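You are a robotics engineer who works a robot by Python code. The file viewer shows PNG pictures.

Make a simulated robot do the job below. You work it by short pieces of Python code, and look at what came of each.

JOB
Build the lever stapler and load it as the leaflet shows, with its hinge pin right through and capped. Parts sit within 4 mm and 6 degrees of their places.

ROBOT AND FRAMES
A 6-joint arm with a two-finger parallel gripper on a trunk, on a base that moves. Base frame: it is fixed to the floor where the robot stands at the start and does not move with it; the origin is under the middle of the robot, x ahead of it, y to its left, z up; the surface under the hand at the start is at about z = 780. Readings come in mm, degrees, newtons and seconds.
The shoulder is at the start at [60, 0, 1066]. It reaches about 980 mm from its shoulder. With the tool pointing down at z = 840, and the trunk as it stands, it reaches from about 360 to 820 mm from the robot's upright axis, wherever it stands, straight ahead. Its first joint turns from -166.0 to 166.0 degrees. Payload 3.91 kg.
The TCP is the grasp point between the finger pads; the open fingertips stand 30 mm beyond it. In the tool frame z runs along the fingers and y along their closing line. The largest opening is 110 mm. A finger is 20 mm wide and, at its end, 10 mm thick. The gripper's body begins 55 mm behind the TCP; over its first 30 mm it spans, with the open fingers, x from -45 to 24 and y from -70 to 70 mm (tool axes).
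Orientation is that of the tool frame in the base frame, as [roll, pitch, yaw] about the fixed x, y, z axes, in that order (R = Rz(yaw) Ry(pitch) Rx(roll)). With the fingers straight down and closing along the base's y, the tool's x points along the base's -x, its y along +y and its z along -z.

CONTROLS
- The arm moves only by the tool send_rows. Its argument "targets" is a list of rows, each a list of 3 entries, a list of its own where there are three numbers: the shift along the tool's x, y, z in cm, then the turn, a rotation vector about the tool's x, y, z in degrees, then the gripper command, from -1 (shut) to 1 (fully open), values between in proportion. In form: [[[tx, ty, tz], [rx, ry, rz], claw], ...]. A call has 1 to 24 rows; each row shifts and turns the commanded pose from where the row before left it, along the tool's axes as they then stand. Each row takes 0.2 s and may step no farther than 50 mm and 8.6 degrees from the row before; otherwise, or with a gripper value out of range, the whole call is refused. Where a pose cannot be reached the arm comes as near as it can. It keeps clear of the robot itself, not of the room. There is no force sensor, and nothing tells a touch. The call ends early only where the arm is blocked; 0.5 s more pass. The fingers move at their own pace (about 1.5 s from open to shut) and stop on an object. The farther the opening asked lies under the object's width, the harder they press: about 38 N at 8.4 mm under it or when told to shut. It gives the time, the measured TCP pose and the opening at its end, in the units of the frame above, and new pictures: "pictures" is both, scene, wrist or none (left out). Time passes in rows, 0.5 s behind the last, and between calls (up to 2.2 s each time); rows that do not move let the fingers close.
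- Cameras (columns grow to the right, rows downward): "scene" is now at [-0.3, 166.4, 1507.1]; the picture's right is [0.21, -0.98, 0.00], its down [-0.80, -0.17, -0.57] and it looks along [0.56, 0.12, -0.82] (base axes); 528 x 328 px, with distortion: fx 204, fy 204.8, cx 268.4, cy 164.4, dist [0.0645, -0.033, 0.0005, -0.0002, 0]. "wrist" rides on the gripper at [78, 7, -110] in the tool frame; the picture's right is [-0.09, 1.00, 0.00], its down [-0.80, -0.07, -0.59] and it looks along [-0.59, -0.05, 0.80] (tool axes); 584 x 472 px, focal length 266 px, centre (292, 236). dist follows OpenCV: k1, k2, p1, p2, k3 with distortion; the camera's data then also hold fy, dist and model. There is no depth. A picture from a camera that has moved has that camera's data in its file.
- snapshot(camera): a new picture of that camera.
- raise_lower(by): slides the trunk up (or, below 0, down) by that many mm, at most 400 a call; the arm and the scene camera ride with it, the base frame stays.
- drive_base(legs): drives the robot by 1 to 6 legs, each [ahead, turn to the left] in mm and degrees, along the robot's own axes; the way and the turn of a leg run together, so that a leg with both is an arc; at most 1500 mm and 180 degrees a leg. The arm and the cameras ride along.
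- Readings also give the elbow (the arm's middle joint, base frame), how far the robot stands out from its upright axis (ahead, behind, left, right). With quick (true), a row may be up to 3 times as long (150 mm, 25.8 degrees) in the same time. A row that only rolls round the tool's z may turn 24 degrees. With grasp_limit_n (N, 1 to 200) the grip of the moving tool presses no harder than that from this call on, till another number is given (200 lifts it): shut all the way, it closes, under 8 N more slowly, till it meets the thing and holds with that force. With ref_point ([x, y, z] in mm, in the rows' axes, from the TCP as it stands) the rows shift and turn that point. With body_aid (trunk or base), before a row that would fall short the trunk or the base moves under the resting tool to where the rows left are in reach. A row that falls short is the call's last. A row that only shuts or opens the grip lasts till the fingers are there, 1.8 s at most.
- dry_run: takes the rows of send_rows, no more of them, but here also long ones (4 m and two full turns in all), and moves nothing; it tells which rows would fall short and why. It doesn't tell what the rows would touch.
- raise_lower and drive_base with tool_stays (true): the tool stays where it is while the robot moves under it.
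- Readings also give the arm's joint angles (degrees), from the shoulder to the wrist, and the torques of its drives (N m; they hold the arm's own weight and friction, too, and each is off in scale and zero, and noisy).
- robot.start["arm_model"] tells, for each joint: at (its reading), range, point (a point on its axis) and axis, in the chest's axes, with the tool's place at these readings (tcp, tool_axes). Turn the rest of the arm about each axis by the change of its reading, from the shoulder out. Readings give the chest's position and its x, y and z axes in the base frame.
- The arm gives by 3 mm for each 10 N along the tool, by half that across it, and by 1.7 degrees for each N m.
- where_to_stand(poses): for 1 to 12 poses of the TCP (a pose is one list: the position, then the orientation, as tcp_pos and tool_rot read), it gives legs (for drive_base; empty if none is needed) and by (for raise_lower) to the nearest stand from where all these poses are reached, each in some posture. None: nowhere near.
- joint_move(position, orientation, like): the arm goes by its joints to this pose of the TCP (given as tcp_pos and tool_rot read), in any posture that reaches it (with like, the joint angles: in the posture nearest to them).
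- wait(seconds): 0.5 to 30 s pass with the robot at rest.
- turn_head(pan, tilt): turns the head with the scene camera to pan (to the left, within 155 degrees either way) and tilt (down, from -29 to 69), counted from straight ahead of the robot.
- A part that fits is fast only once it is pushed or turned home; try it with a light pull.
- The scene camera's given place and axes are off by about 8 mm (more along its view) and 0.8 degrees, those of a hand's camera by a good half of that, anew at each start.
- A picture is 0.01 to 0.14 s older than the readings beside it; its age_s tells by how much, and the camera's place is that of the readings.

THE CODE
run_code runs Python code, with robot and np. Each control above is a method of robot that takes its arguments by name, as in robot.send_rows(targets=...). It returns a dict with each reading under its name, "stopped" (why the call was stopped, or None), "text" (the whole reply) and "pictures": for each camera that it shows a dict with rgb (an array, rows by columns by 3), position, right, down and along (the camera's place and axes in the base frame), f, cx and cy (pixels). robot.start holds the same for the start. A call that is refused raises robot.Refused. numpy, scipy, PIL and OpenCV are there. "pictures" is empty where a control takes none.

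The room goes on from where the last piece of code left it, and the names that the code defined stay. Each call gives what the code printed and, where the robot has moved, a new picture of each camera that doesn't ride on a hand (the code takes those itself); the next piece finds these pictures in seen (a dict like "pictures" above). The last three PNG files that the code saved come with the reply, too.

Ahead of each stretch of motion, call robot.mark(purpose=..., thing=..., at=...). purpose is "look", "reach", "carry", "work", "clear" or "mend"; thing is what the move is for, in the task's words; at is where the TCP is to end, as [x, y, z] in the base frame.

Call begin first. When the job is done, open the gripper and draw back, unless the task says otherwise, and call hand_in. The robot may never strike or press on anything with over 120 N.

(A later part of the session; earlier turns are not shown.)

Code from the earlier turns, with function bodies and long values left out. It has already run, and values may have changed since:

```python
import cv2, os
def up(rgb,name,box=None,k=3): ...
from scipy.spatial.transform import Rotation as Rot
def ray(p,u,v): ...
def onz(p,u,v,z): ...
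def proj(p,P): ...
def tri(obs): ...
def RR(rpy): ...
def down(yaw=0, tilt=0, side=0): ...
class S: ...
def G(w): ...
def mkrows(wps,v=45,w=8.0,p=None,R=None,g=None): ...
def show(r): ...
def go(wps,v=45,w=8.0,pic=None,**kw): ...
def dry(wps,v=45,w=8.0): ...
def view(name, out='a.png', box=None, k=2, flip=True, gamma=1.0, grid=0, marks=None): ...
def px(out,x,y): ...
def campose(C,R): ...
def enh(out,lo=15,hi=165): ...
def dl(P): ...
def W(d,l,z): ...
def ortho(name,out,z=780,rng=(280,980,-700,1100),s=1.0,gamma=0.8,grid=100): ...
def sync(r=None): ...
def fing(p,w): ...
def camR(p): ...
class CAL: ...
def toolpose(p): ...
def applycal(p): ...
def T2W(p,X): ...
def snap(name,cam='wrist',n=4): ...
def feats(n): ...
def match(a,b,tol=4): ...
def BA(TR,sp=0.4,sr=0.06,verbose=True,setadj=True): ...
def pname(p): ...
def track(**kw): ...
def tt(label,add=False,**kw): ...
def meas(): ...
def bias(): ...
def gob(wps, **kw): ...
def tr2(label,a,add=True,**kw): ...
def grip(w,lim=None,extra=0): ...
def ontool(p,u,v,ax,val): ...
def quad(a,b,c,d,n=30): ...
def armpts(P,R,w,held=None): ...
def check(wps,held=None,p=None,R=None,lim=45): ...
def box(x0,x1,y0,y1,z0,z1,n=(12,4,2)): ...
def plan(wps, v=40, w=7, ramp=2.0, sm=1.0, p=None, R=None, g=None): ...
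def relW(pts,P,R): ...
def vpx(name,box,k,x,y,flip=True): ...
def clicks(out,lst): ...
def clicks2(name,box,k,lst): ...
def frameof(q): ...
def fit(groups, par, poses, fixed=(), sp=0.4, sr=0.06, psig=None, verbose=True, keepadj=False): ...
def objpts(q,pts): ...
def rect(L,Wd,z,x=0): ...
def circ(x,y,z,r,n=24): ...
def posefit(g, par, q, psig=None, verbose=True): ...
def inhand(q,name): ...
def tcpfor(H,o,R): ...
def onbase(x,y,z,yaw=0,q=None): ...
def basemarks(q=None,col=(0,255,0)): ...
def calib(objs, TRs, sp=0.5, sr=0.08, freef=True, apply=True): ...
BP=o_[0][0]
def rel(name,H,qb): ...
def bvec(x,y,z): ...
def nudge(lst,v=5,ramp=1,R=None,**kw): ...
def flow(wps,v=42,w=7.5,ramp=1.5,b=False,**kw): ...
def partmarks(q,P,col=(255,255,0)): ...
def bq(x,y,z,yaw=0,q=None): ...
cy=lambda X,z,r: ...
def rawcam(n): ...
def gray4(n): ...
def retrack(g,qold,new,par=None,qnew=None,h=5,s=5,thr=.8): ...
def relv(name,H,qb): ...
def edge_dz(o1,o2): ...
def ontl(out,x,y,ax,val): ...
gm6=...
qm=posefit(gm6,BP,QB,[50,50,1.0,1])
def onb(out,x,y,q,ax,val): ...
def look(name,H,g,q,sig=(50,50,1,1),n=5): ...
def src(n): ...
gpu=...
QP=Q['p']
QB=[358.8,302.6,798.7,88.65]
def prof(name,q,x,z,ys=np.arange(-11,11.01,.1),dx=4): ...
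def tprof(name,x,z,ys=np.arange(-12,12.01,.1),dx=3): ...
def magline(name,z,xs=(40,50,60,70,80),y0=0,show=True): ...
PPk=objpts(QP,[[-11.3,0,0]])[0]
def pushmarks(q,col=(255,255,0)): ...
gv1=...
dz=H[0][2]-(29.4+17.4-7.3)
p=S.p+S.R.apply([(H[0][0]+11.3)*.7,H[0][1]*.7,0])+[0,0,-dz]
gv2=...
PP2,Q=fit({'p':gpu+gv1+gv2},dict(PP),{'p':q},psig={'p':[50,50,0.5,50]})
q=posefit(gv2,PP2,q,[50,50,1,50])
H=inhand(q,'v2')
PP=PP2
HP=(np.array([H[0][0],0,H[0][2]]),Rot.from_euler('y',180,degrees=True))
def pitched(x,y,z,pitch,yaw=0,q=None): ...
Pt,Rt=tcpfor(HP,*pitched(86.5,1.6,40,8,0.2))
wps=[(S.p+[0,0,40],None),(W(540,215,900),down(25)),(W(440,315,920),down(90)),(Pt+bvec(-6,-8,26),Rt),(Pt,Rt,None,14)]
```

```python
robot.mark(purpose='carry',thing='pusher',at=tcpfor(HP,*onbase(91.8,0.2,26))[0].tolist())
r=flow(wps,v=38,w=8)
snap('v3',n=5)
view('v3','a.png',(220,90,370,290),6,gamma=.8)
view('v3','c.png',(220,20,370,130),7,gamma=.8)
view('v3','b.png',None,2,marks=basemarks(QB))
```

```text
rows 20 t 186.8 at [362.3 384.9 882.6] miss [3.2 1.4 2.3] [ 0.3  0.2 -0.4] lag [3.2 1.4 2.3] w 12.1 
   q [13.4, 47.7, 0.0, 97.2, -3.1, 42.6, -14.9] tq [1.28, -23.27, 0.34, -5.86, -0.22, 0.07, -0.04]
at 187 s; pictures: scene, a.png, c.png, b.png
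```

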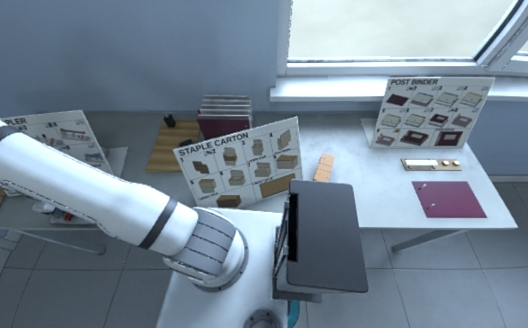

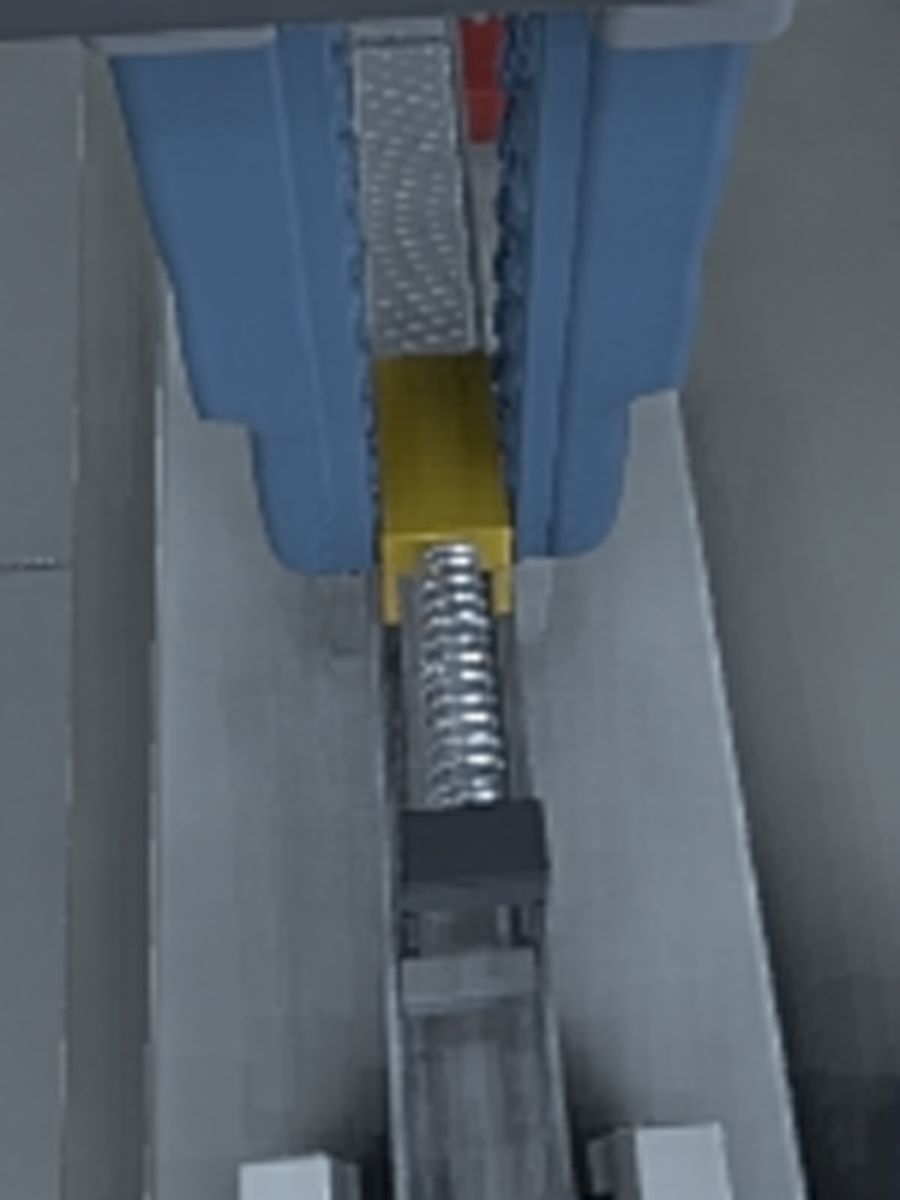

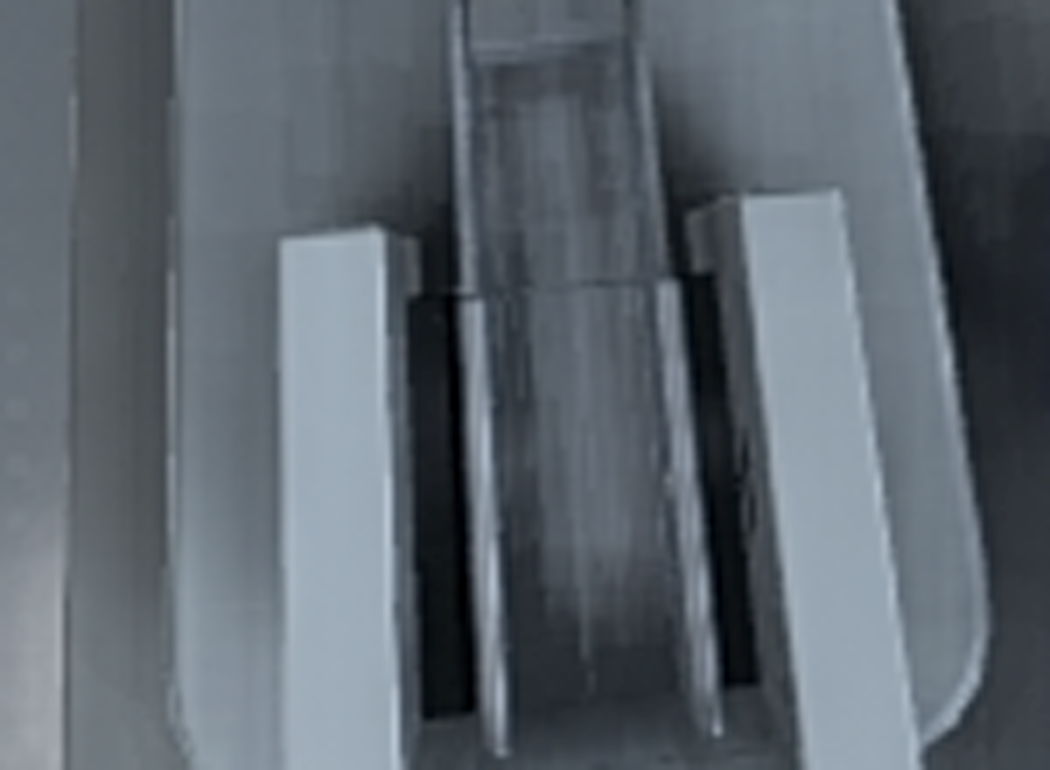

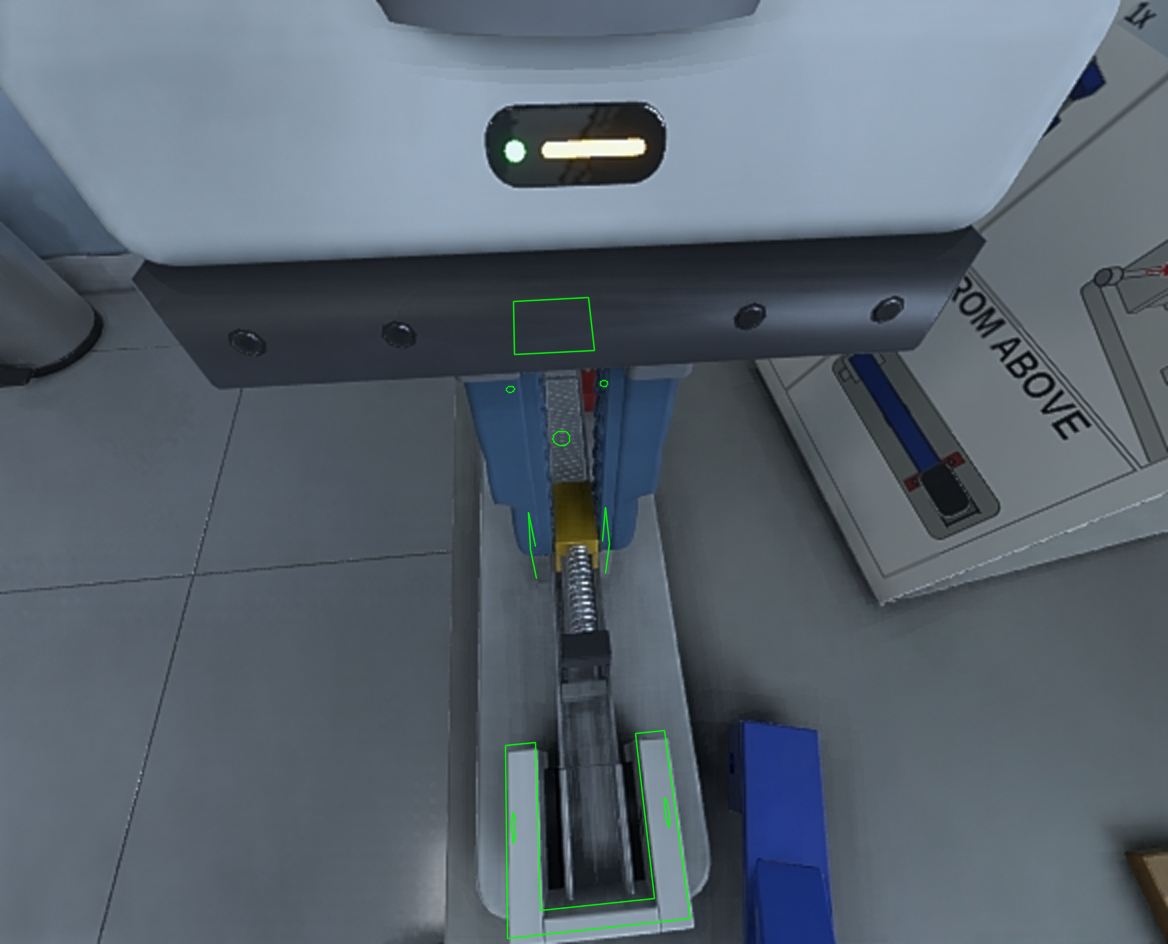

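```python
g_=retrack(gm6,qm,'v3',qnew=bq(-2,0,0),s=7,thr=.7)
qv3=posefit(g_,BP,QB,[50,50,1.5,1]); cur,ang=relv('v3',HP,qv3); gv3=g_
def magb(name,q,xs,z=34.5,hw=7.8):
    res=[]
    for x in xs:
        ys,v=prof(name,q,x,z,dx=2); v=cv2.GaussianBlur(v[None],(0,0),2)[0]; pk=[]
        for s in (1,-1):
            m=(s*ys>hw-1.5)&(s*ys<hw+1.5); pk.append(ys[np.where(m)[0][v[m].argmax()]])
        res.append((x,(pk[0]+pk[1])/2,(pk[0]-pk[1])/2))
    print(np.round(res,2).tolist())
magb('v3',qv3,[22,27,34,55,62]); magb('v3',qv3,[-8,0,8],z=42.5,hw=7.6)
print('block front',onb('a.png',468,951,qv3,2,39),'rear',onb('a.png',468,1000,qv3,2,39))
print('ear front',onb('c.png',470,298,qv3,2,42.5),'tail',onb('c.png',500,757,qv3,2,42.5))
view('v3','c.png',(220,0,370,130),7,gamma=.8,marks=basemarks(qv3))
```

```text
tracked 5 of 6
pose [359.43, 300.93, 798.9, 88.48] rms 0.31 []
part in base frame [89.78, -0.49, 42.1] [0.21, 7.74, 0.0]
[[22.0, -0.15, 7.75], [27.0, -0.2, 7.8], [34.0, -0.8, 8.4], [55.0, -0.8, 8.4], [62.0, 0.05, 9.25]]
[[-8.0, -0.5, 7.5], [0.0, -0.4, 7.5], [8.0, -0.2, 7.4]]
block front [36.53, -0.27, 39.0] rear [32.1, 0.08, 39.0]
ear front [14.48, 7.38, 42.5] tail [-13.47, 7.0, 42.5]
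at 187 s; pictures: c.png
```

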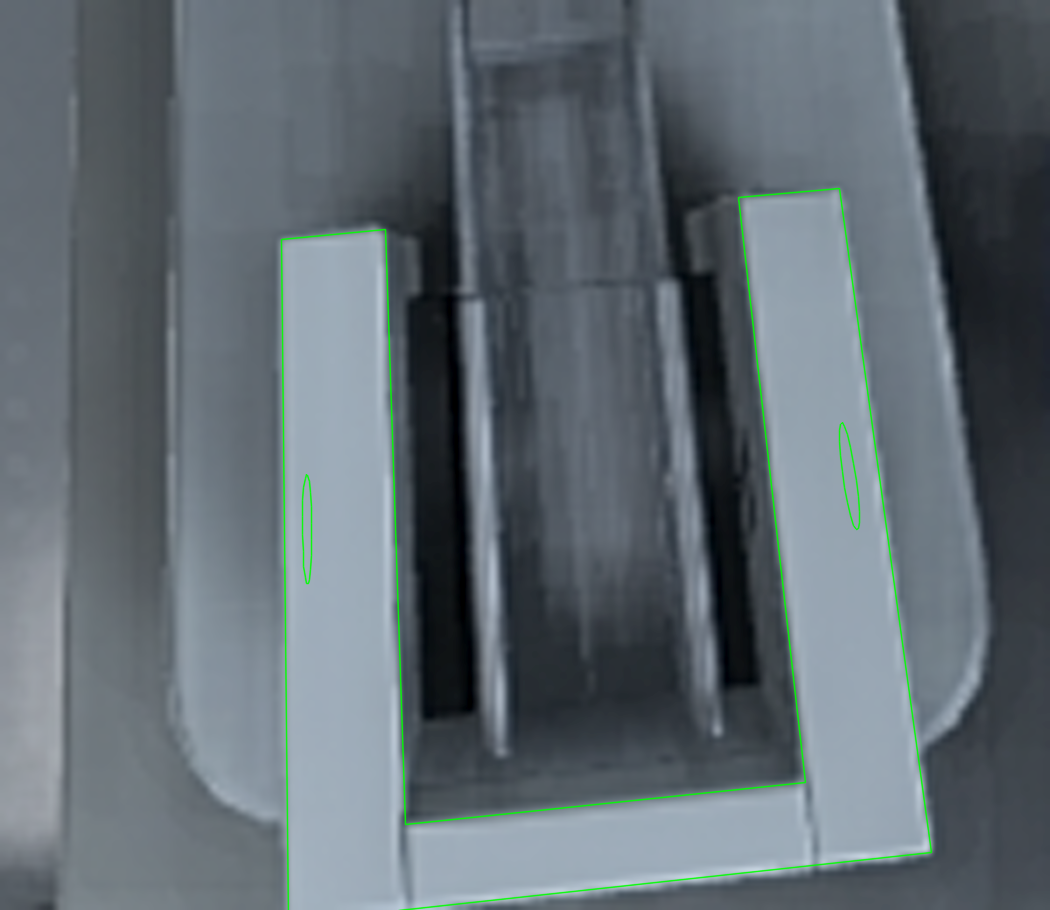

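```python
for x,y in [(354,45),(456,40),(368,350),(478,345)]: print(onb('a.png',x,y,qv3,2,37.3))
print(ontl('a.png',374,358,2,22.4),ontl('a.png',492,350,2,22.4),ontl('a.png',397,813,2,22.4),ontl('a.png',543,800,2,22.4),ontl('a.png',402,884,2,22.4),ontl('a.png',550,872,2,22.4))
view('v3','a.png',(270,200,330,290),12,gamma=.8)
view('v3','b.png',(265,110,325,200),12,gamma=.7)
```

```text
[150.35, 5.74, 37.3]
[150.21, -7.83, 37.3]
[104.58, 6.19, 37.3]
[104.28, -6.94, 37.3]
[-10.8   5.8  22.4] [-10.8  -6.4  22.4] [36.7  6.  22.4] [36.6 -6.5 22.4] [42.7  5.9 22.4] [42.7 -6.5 22.4]
at 187 s; pictures: a.png, b.png
```

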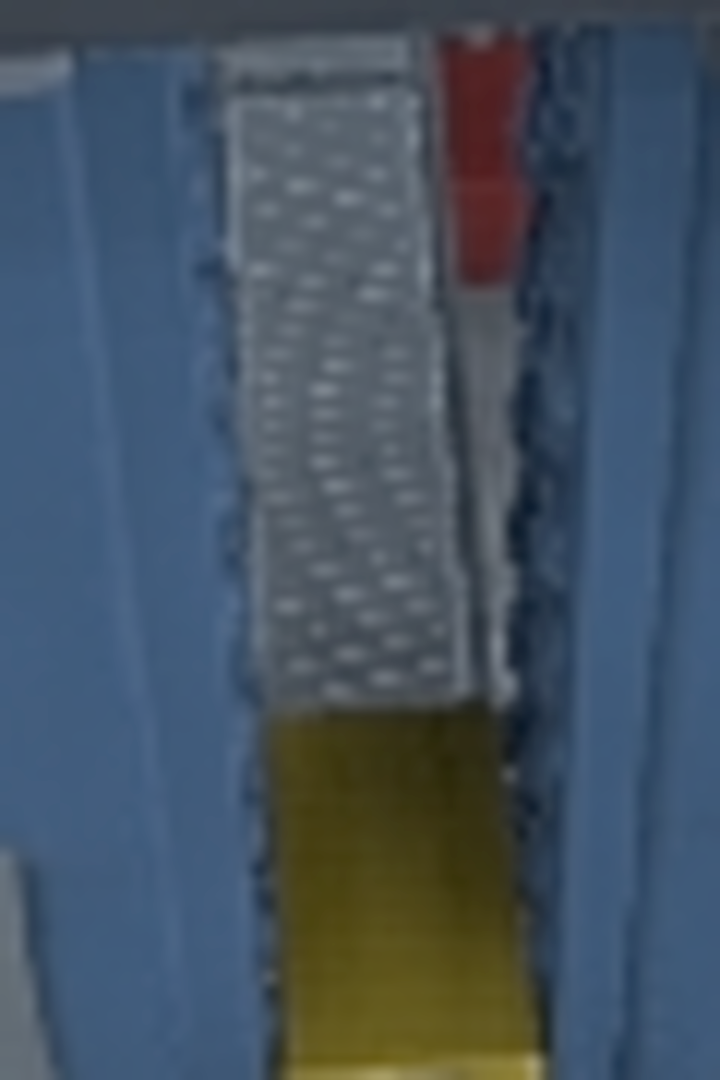

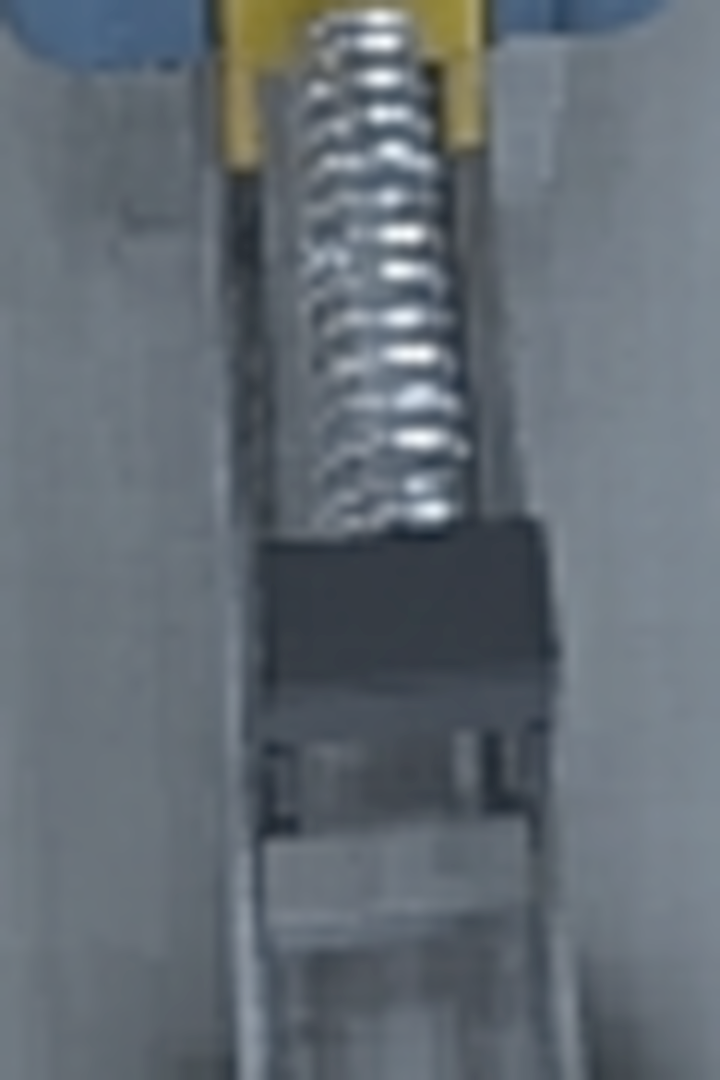

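```python
r=nudge([(-1.2,0.1,-3),(-1.2,0.1,-8.8)],v=4)
cur,ang,q_,g_=look('v4',HP,gv3,qv3,sig=(50,50,1.5,1))
magb('v4',q_,[20,25])
view('v4','a.png',(260,190,335,290),11,gamma=.8)
view('v4','b.png',(255,100,330,200),11,gamma=.7)
```

```text
rows 4 t 188.1 at [359.3 383.2 873.2] miss [0.3 0.9 1.7] None lag [0.3 0.9 1.7] w 12.1 
   q [13.4, 48.4, 0.0, 97.8, -3.2, 41.3, -14.8] tq [1.05, -23.57, 0.47, -6.09, -0.23, 0.19, -0.01]
tracked 3 of 5
pose [357.24, 302.38, 799.33, 88.26] rms 0.23 []
part in base frame [86.66, 0.69, 32.32] [0.31, 7.69, 0.31]
[[20.0, -0.05, 7.75], [25.0, -0.1, 7.7]]
at 188 s; pictures: scene, a.png, b.png
```

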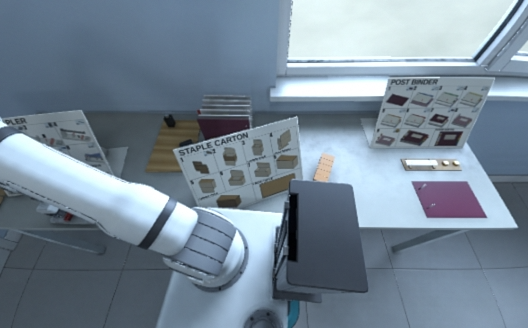

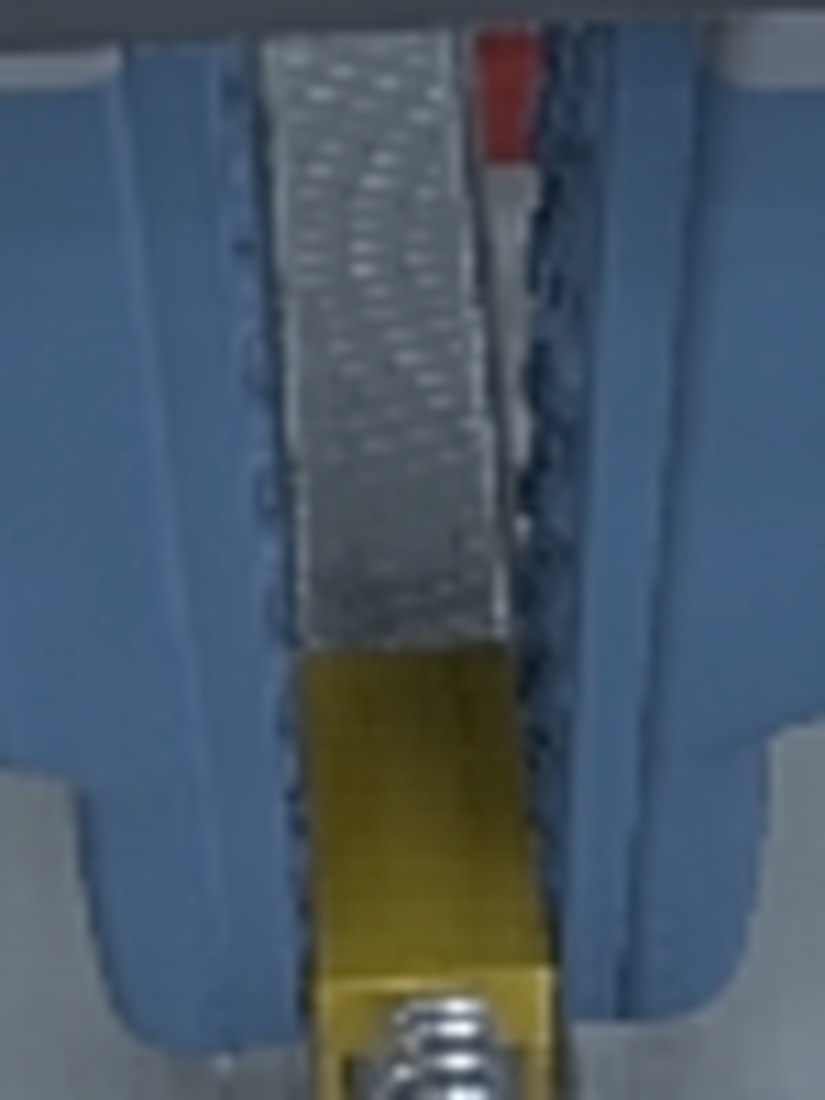

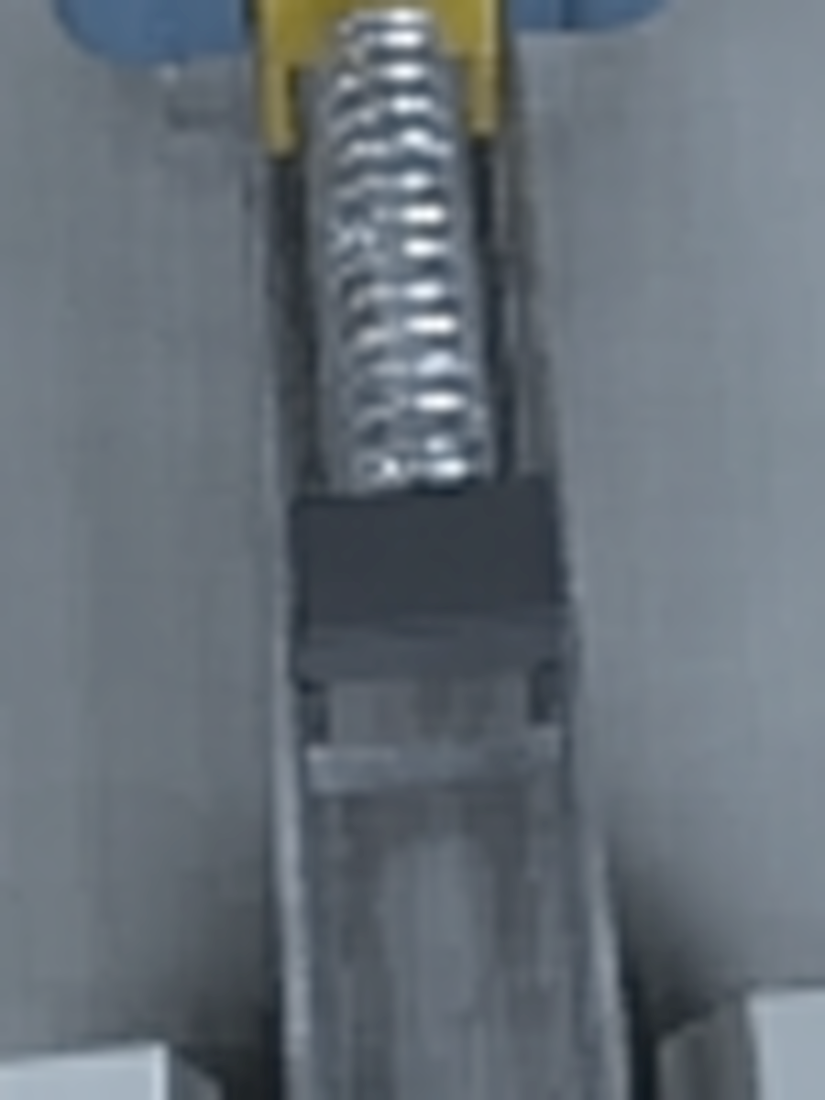

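```python
r=nudge([(4.0,-0.3,0.6)],v=2.2)
snap('v5',n=5)
view('v5','a.png',(220,0,370,130),7,gamma=.8)
view('v5','b.png',(255,100,330,200),11,gamma=.7)
g_=retrack(gv3,qv3,'v5',thr=.7); q_=posefit(g_,BP,qv3,[50,50,1.5,1]); relv('v5',HP,q_)
```

```text
rows 3 t 188.9 at [361.  388.  873.8] miss [1.6 1.7 1.7] None lag [1.6 1.7 1.7] w 12.1 
   q [13.3, 48.8, 0.0, 96.8, -3.1, 42.0, -14.7] tq [0.73, -23.31, 0.51, -6.26, -0.24, 0.12, 0.04]
tracked 4 of 5
pose [358.42, 302.48, 799.01, 88.04] rms 0.32 []
part in base frame [91.37, 0.67, 33.2] [0.41, 7.72, 0.38]
at 189 s; pictures: scene, a.png, b.png
```

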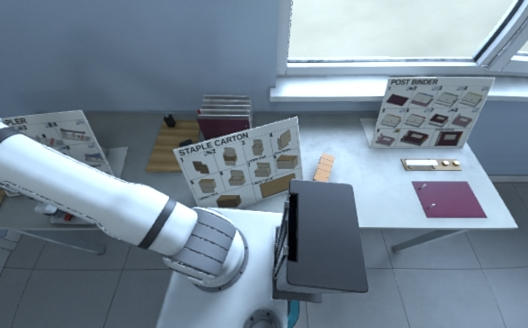

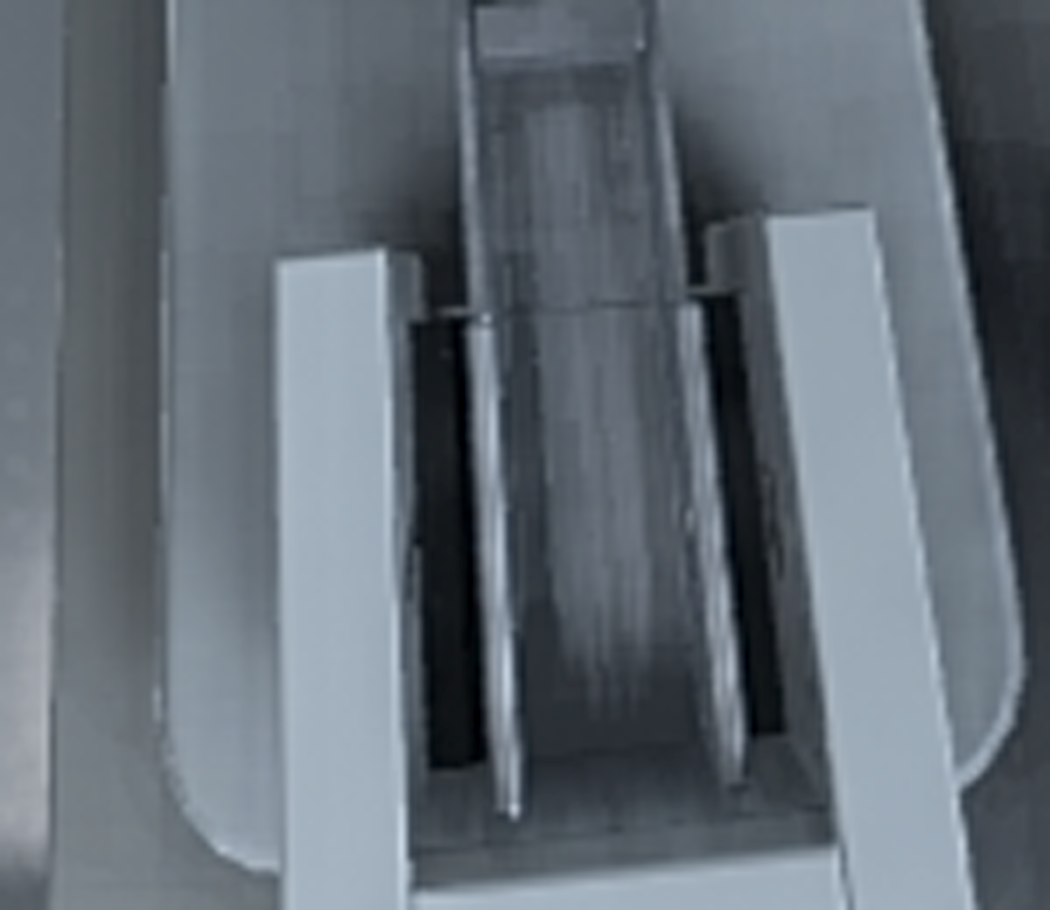

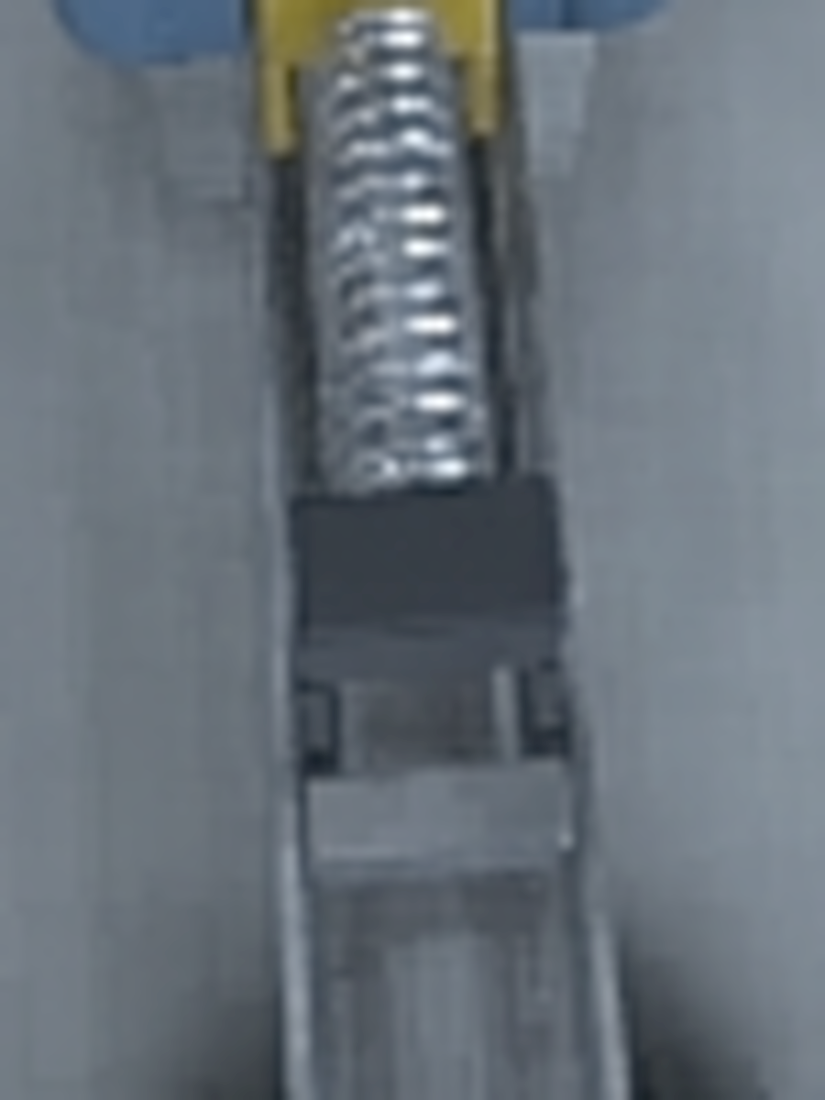

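```python
def pivot(H0,d,pitch=0,yaw=0,roll=0):
    O=S.p+S.R.apply(H0); Rb=frameof(QB)[1]
    Rn=Rb*Rot.from_euler('xyz',[roll,pitch,yaw],degrees=True)*Rb.inv()*S.R
    return O+bvec(*d)-Rn.apply(H0),Rn
gv5=g_; qv5=q_
p,Rn=pivot(HP[0],(0.3,-0.3,-1.5),pitch=-4,yaw=-0.1)
r=flow([(p,Rn)],v=2,w=1.5,ramp=1)
snap('v6',n=5)
view('v6','b.png',(255,100,330,200),11,gamma=.7)
g_=retrack(gv5,qv5,'v6',thr=.7); q_=posefit(g_,BP,qv3,[50,50,1.5,1]); relv('v6',HP,q_)
```

```text
rows 4 t 190.0 at [360.9 386.  871. ] miss [1.3 2.3 0.9] [-0.1  0.3 -0.2] lag [1.3 2.3 0.9] w 12.1 
   q [13.8, 47.6, 0.0, 99.9, -1.7, 36.5, -16.3] tq [0.92, -23.39, 0.56, -5.88, -0.13, 0.0, -0.05]
tracked 4 of 4
pose [358.78, 303.08, 798.91, 88.37] rms 0.38 []
part in base frame [91.36, 0.46, 31.01] [0.25, 4.07, 0.15]
at 190 s; pictures: scene, b.png
```

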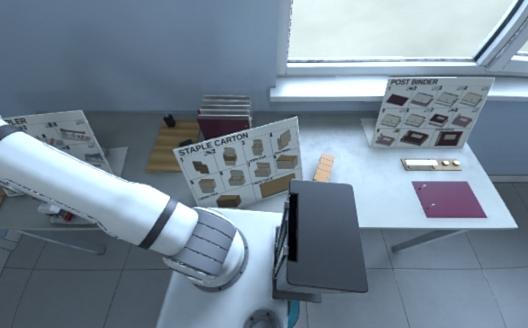

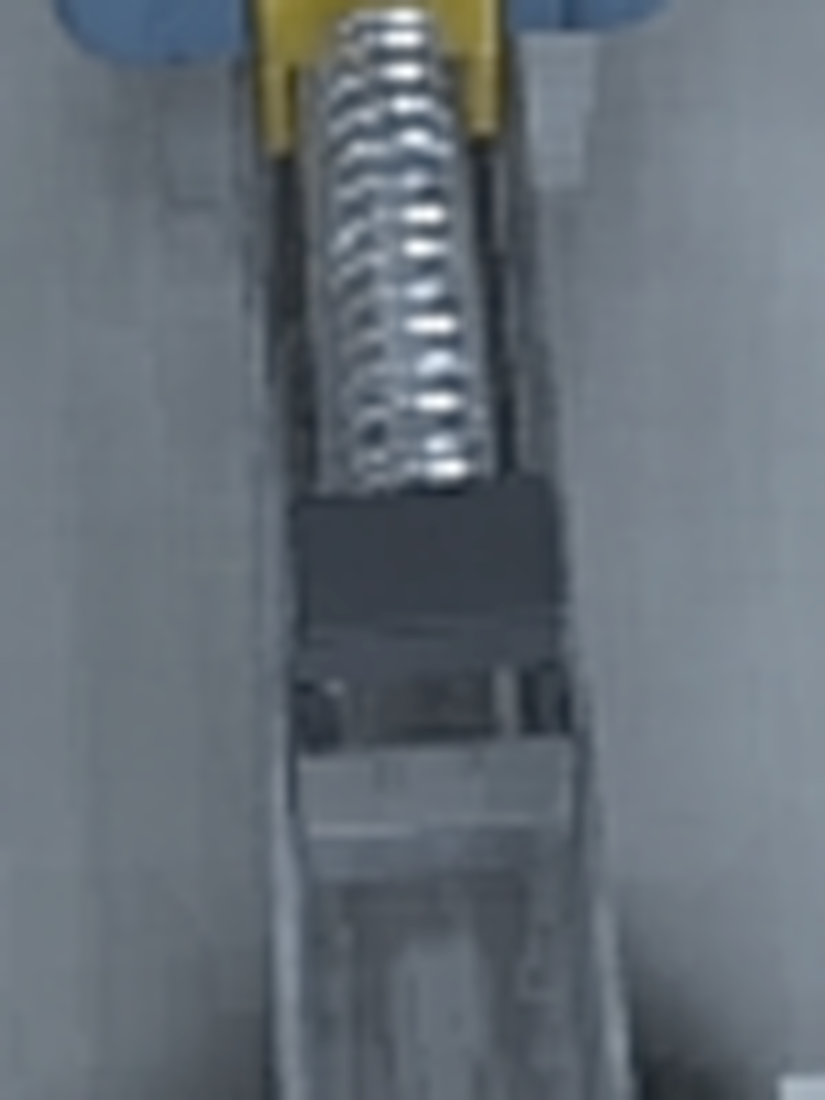

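```python
gv6=g_; qv6=q_
p,Rn=pivot(HP[0],(0.1,-0.1,-3.7),pitch=-4)
r=flow([(p,Rn)],v=2.5,w=1.6,ramp=1)
snap('v7',n=5)
view('v7','b.png',(255,100,330,200),11,gamma=.7)
view('v7','a.png',(220,0,370,130),7,gamma=.8)
g_=retrack(gv6,qv6,'v7',thr=.7); q_=posefit(g_,BP,qv3,[50,50,1.5,1]); relv('v7',HP,q_)
```

```text
rows 4 t 191.0 at [361.8 382.7 867.4] miss [2.1 1.7 1.7] [ 0.   0.1 -0.3] lag [2.1 1.7 1.7] w 12.1 
   q [14.3, 46.6, 0.0, 103.2, 0.1, 30.2, -18.3] tq [1.28, -21.79, 0.5, -6.25, -0.3, -0.07, -0.07]
tracked 4 of 4
pose [359.01, 302.36, 799.45, 88.22] rms 0.32 []
part in base frame [91.73, -0.17, 27.58] [0.1, -0.02, 0.18]
at 191 s; pictures: scene, b.png, a.png
```

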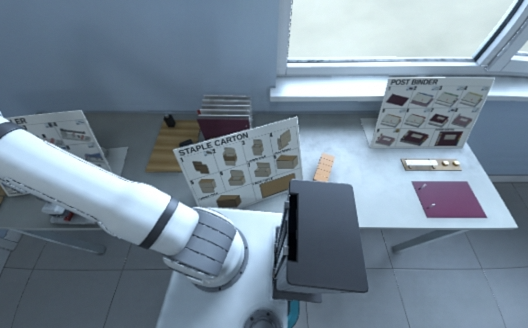

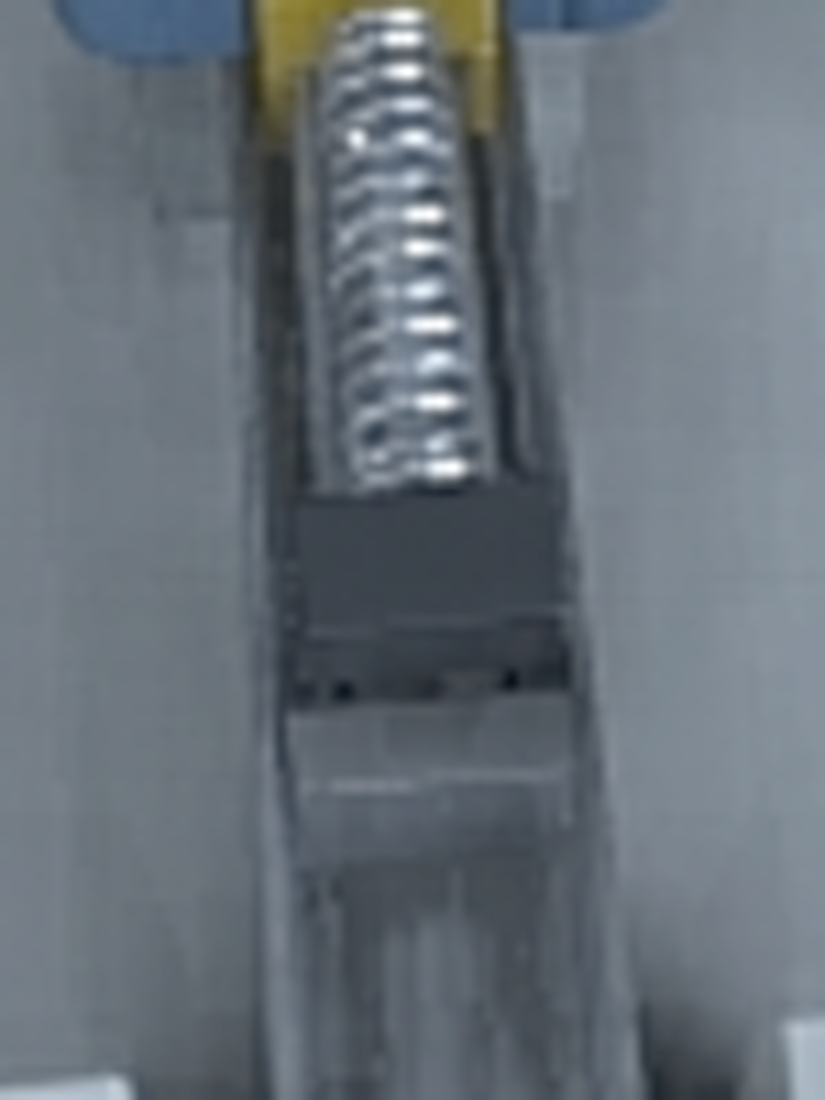

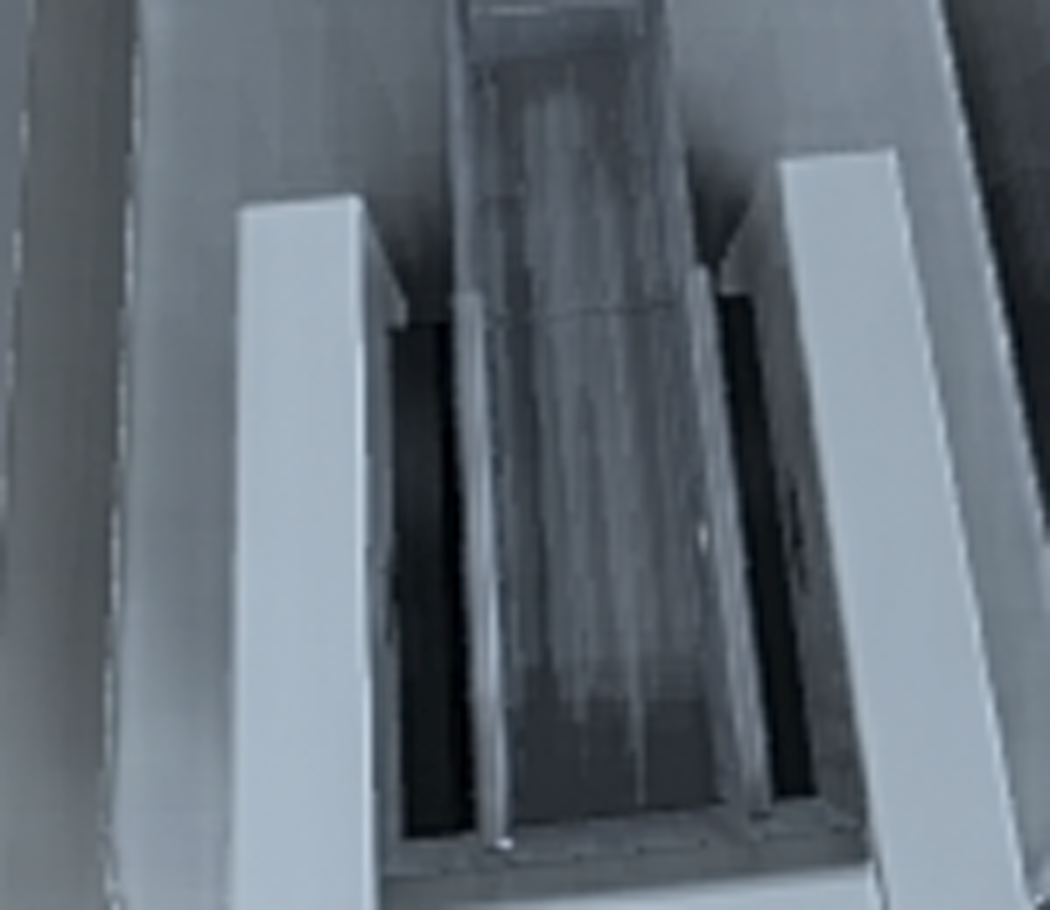

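```python
gv7=g_; qv7=q_
robot.mark(purpose='clear',thing='pusher',at=(S.p+bvec(-12,-14,62)).tolist())
r=grip(26)
r=flow([(S.p+bvec(0,0,20),None,None,14),(S.p+bvec(-12,-14,62),None,44)],v=28)
snap('v8',n=5)
view('v8','a.png',(260,120,360,290),7,gamma=.8)
view('v8','c.png',(170,0,360,170),6,gamma=.8)
view('v8','b.png',None,2)
```

```text
t 191.8 tcp [216.9 479.1 867.6] rot [179.9, 0.0, -72.5] w 26.1 stopped None
   err [0.9 1.8 1.9] [-0.   0.1 -0.2] q [14.3, 46.7, 0.0, 103.2, 0.1, 30.2, -18.3] tq [0.76, -22.67, 0.52, -5.67, -0.22, -0.03, 0.01]
rows 5 t 193.3 at [374.1 370.1 929.4] miss [0.7 1.4 1.7] None lag [0.7 1.4 1.7] w 44.4 
   q [16.1, 39.1, 0.0, 105.2, 0.1, 35.7, -20.1] tq [1.22, -21.53, 0.57, -6.37, -0.3, 0.06, -0.03]
at 193 s; pictures: scene, a.png, c.png, b.png
```

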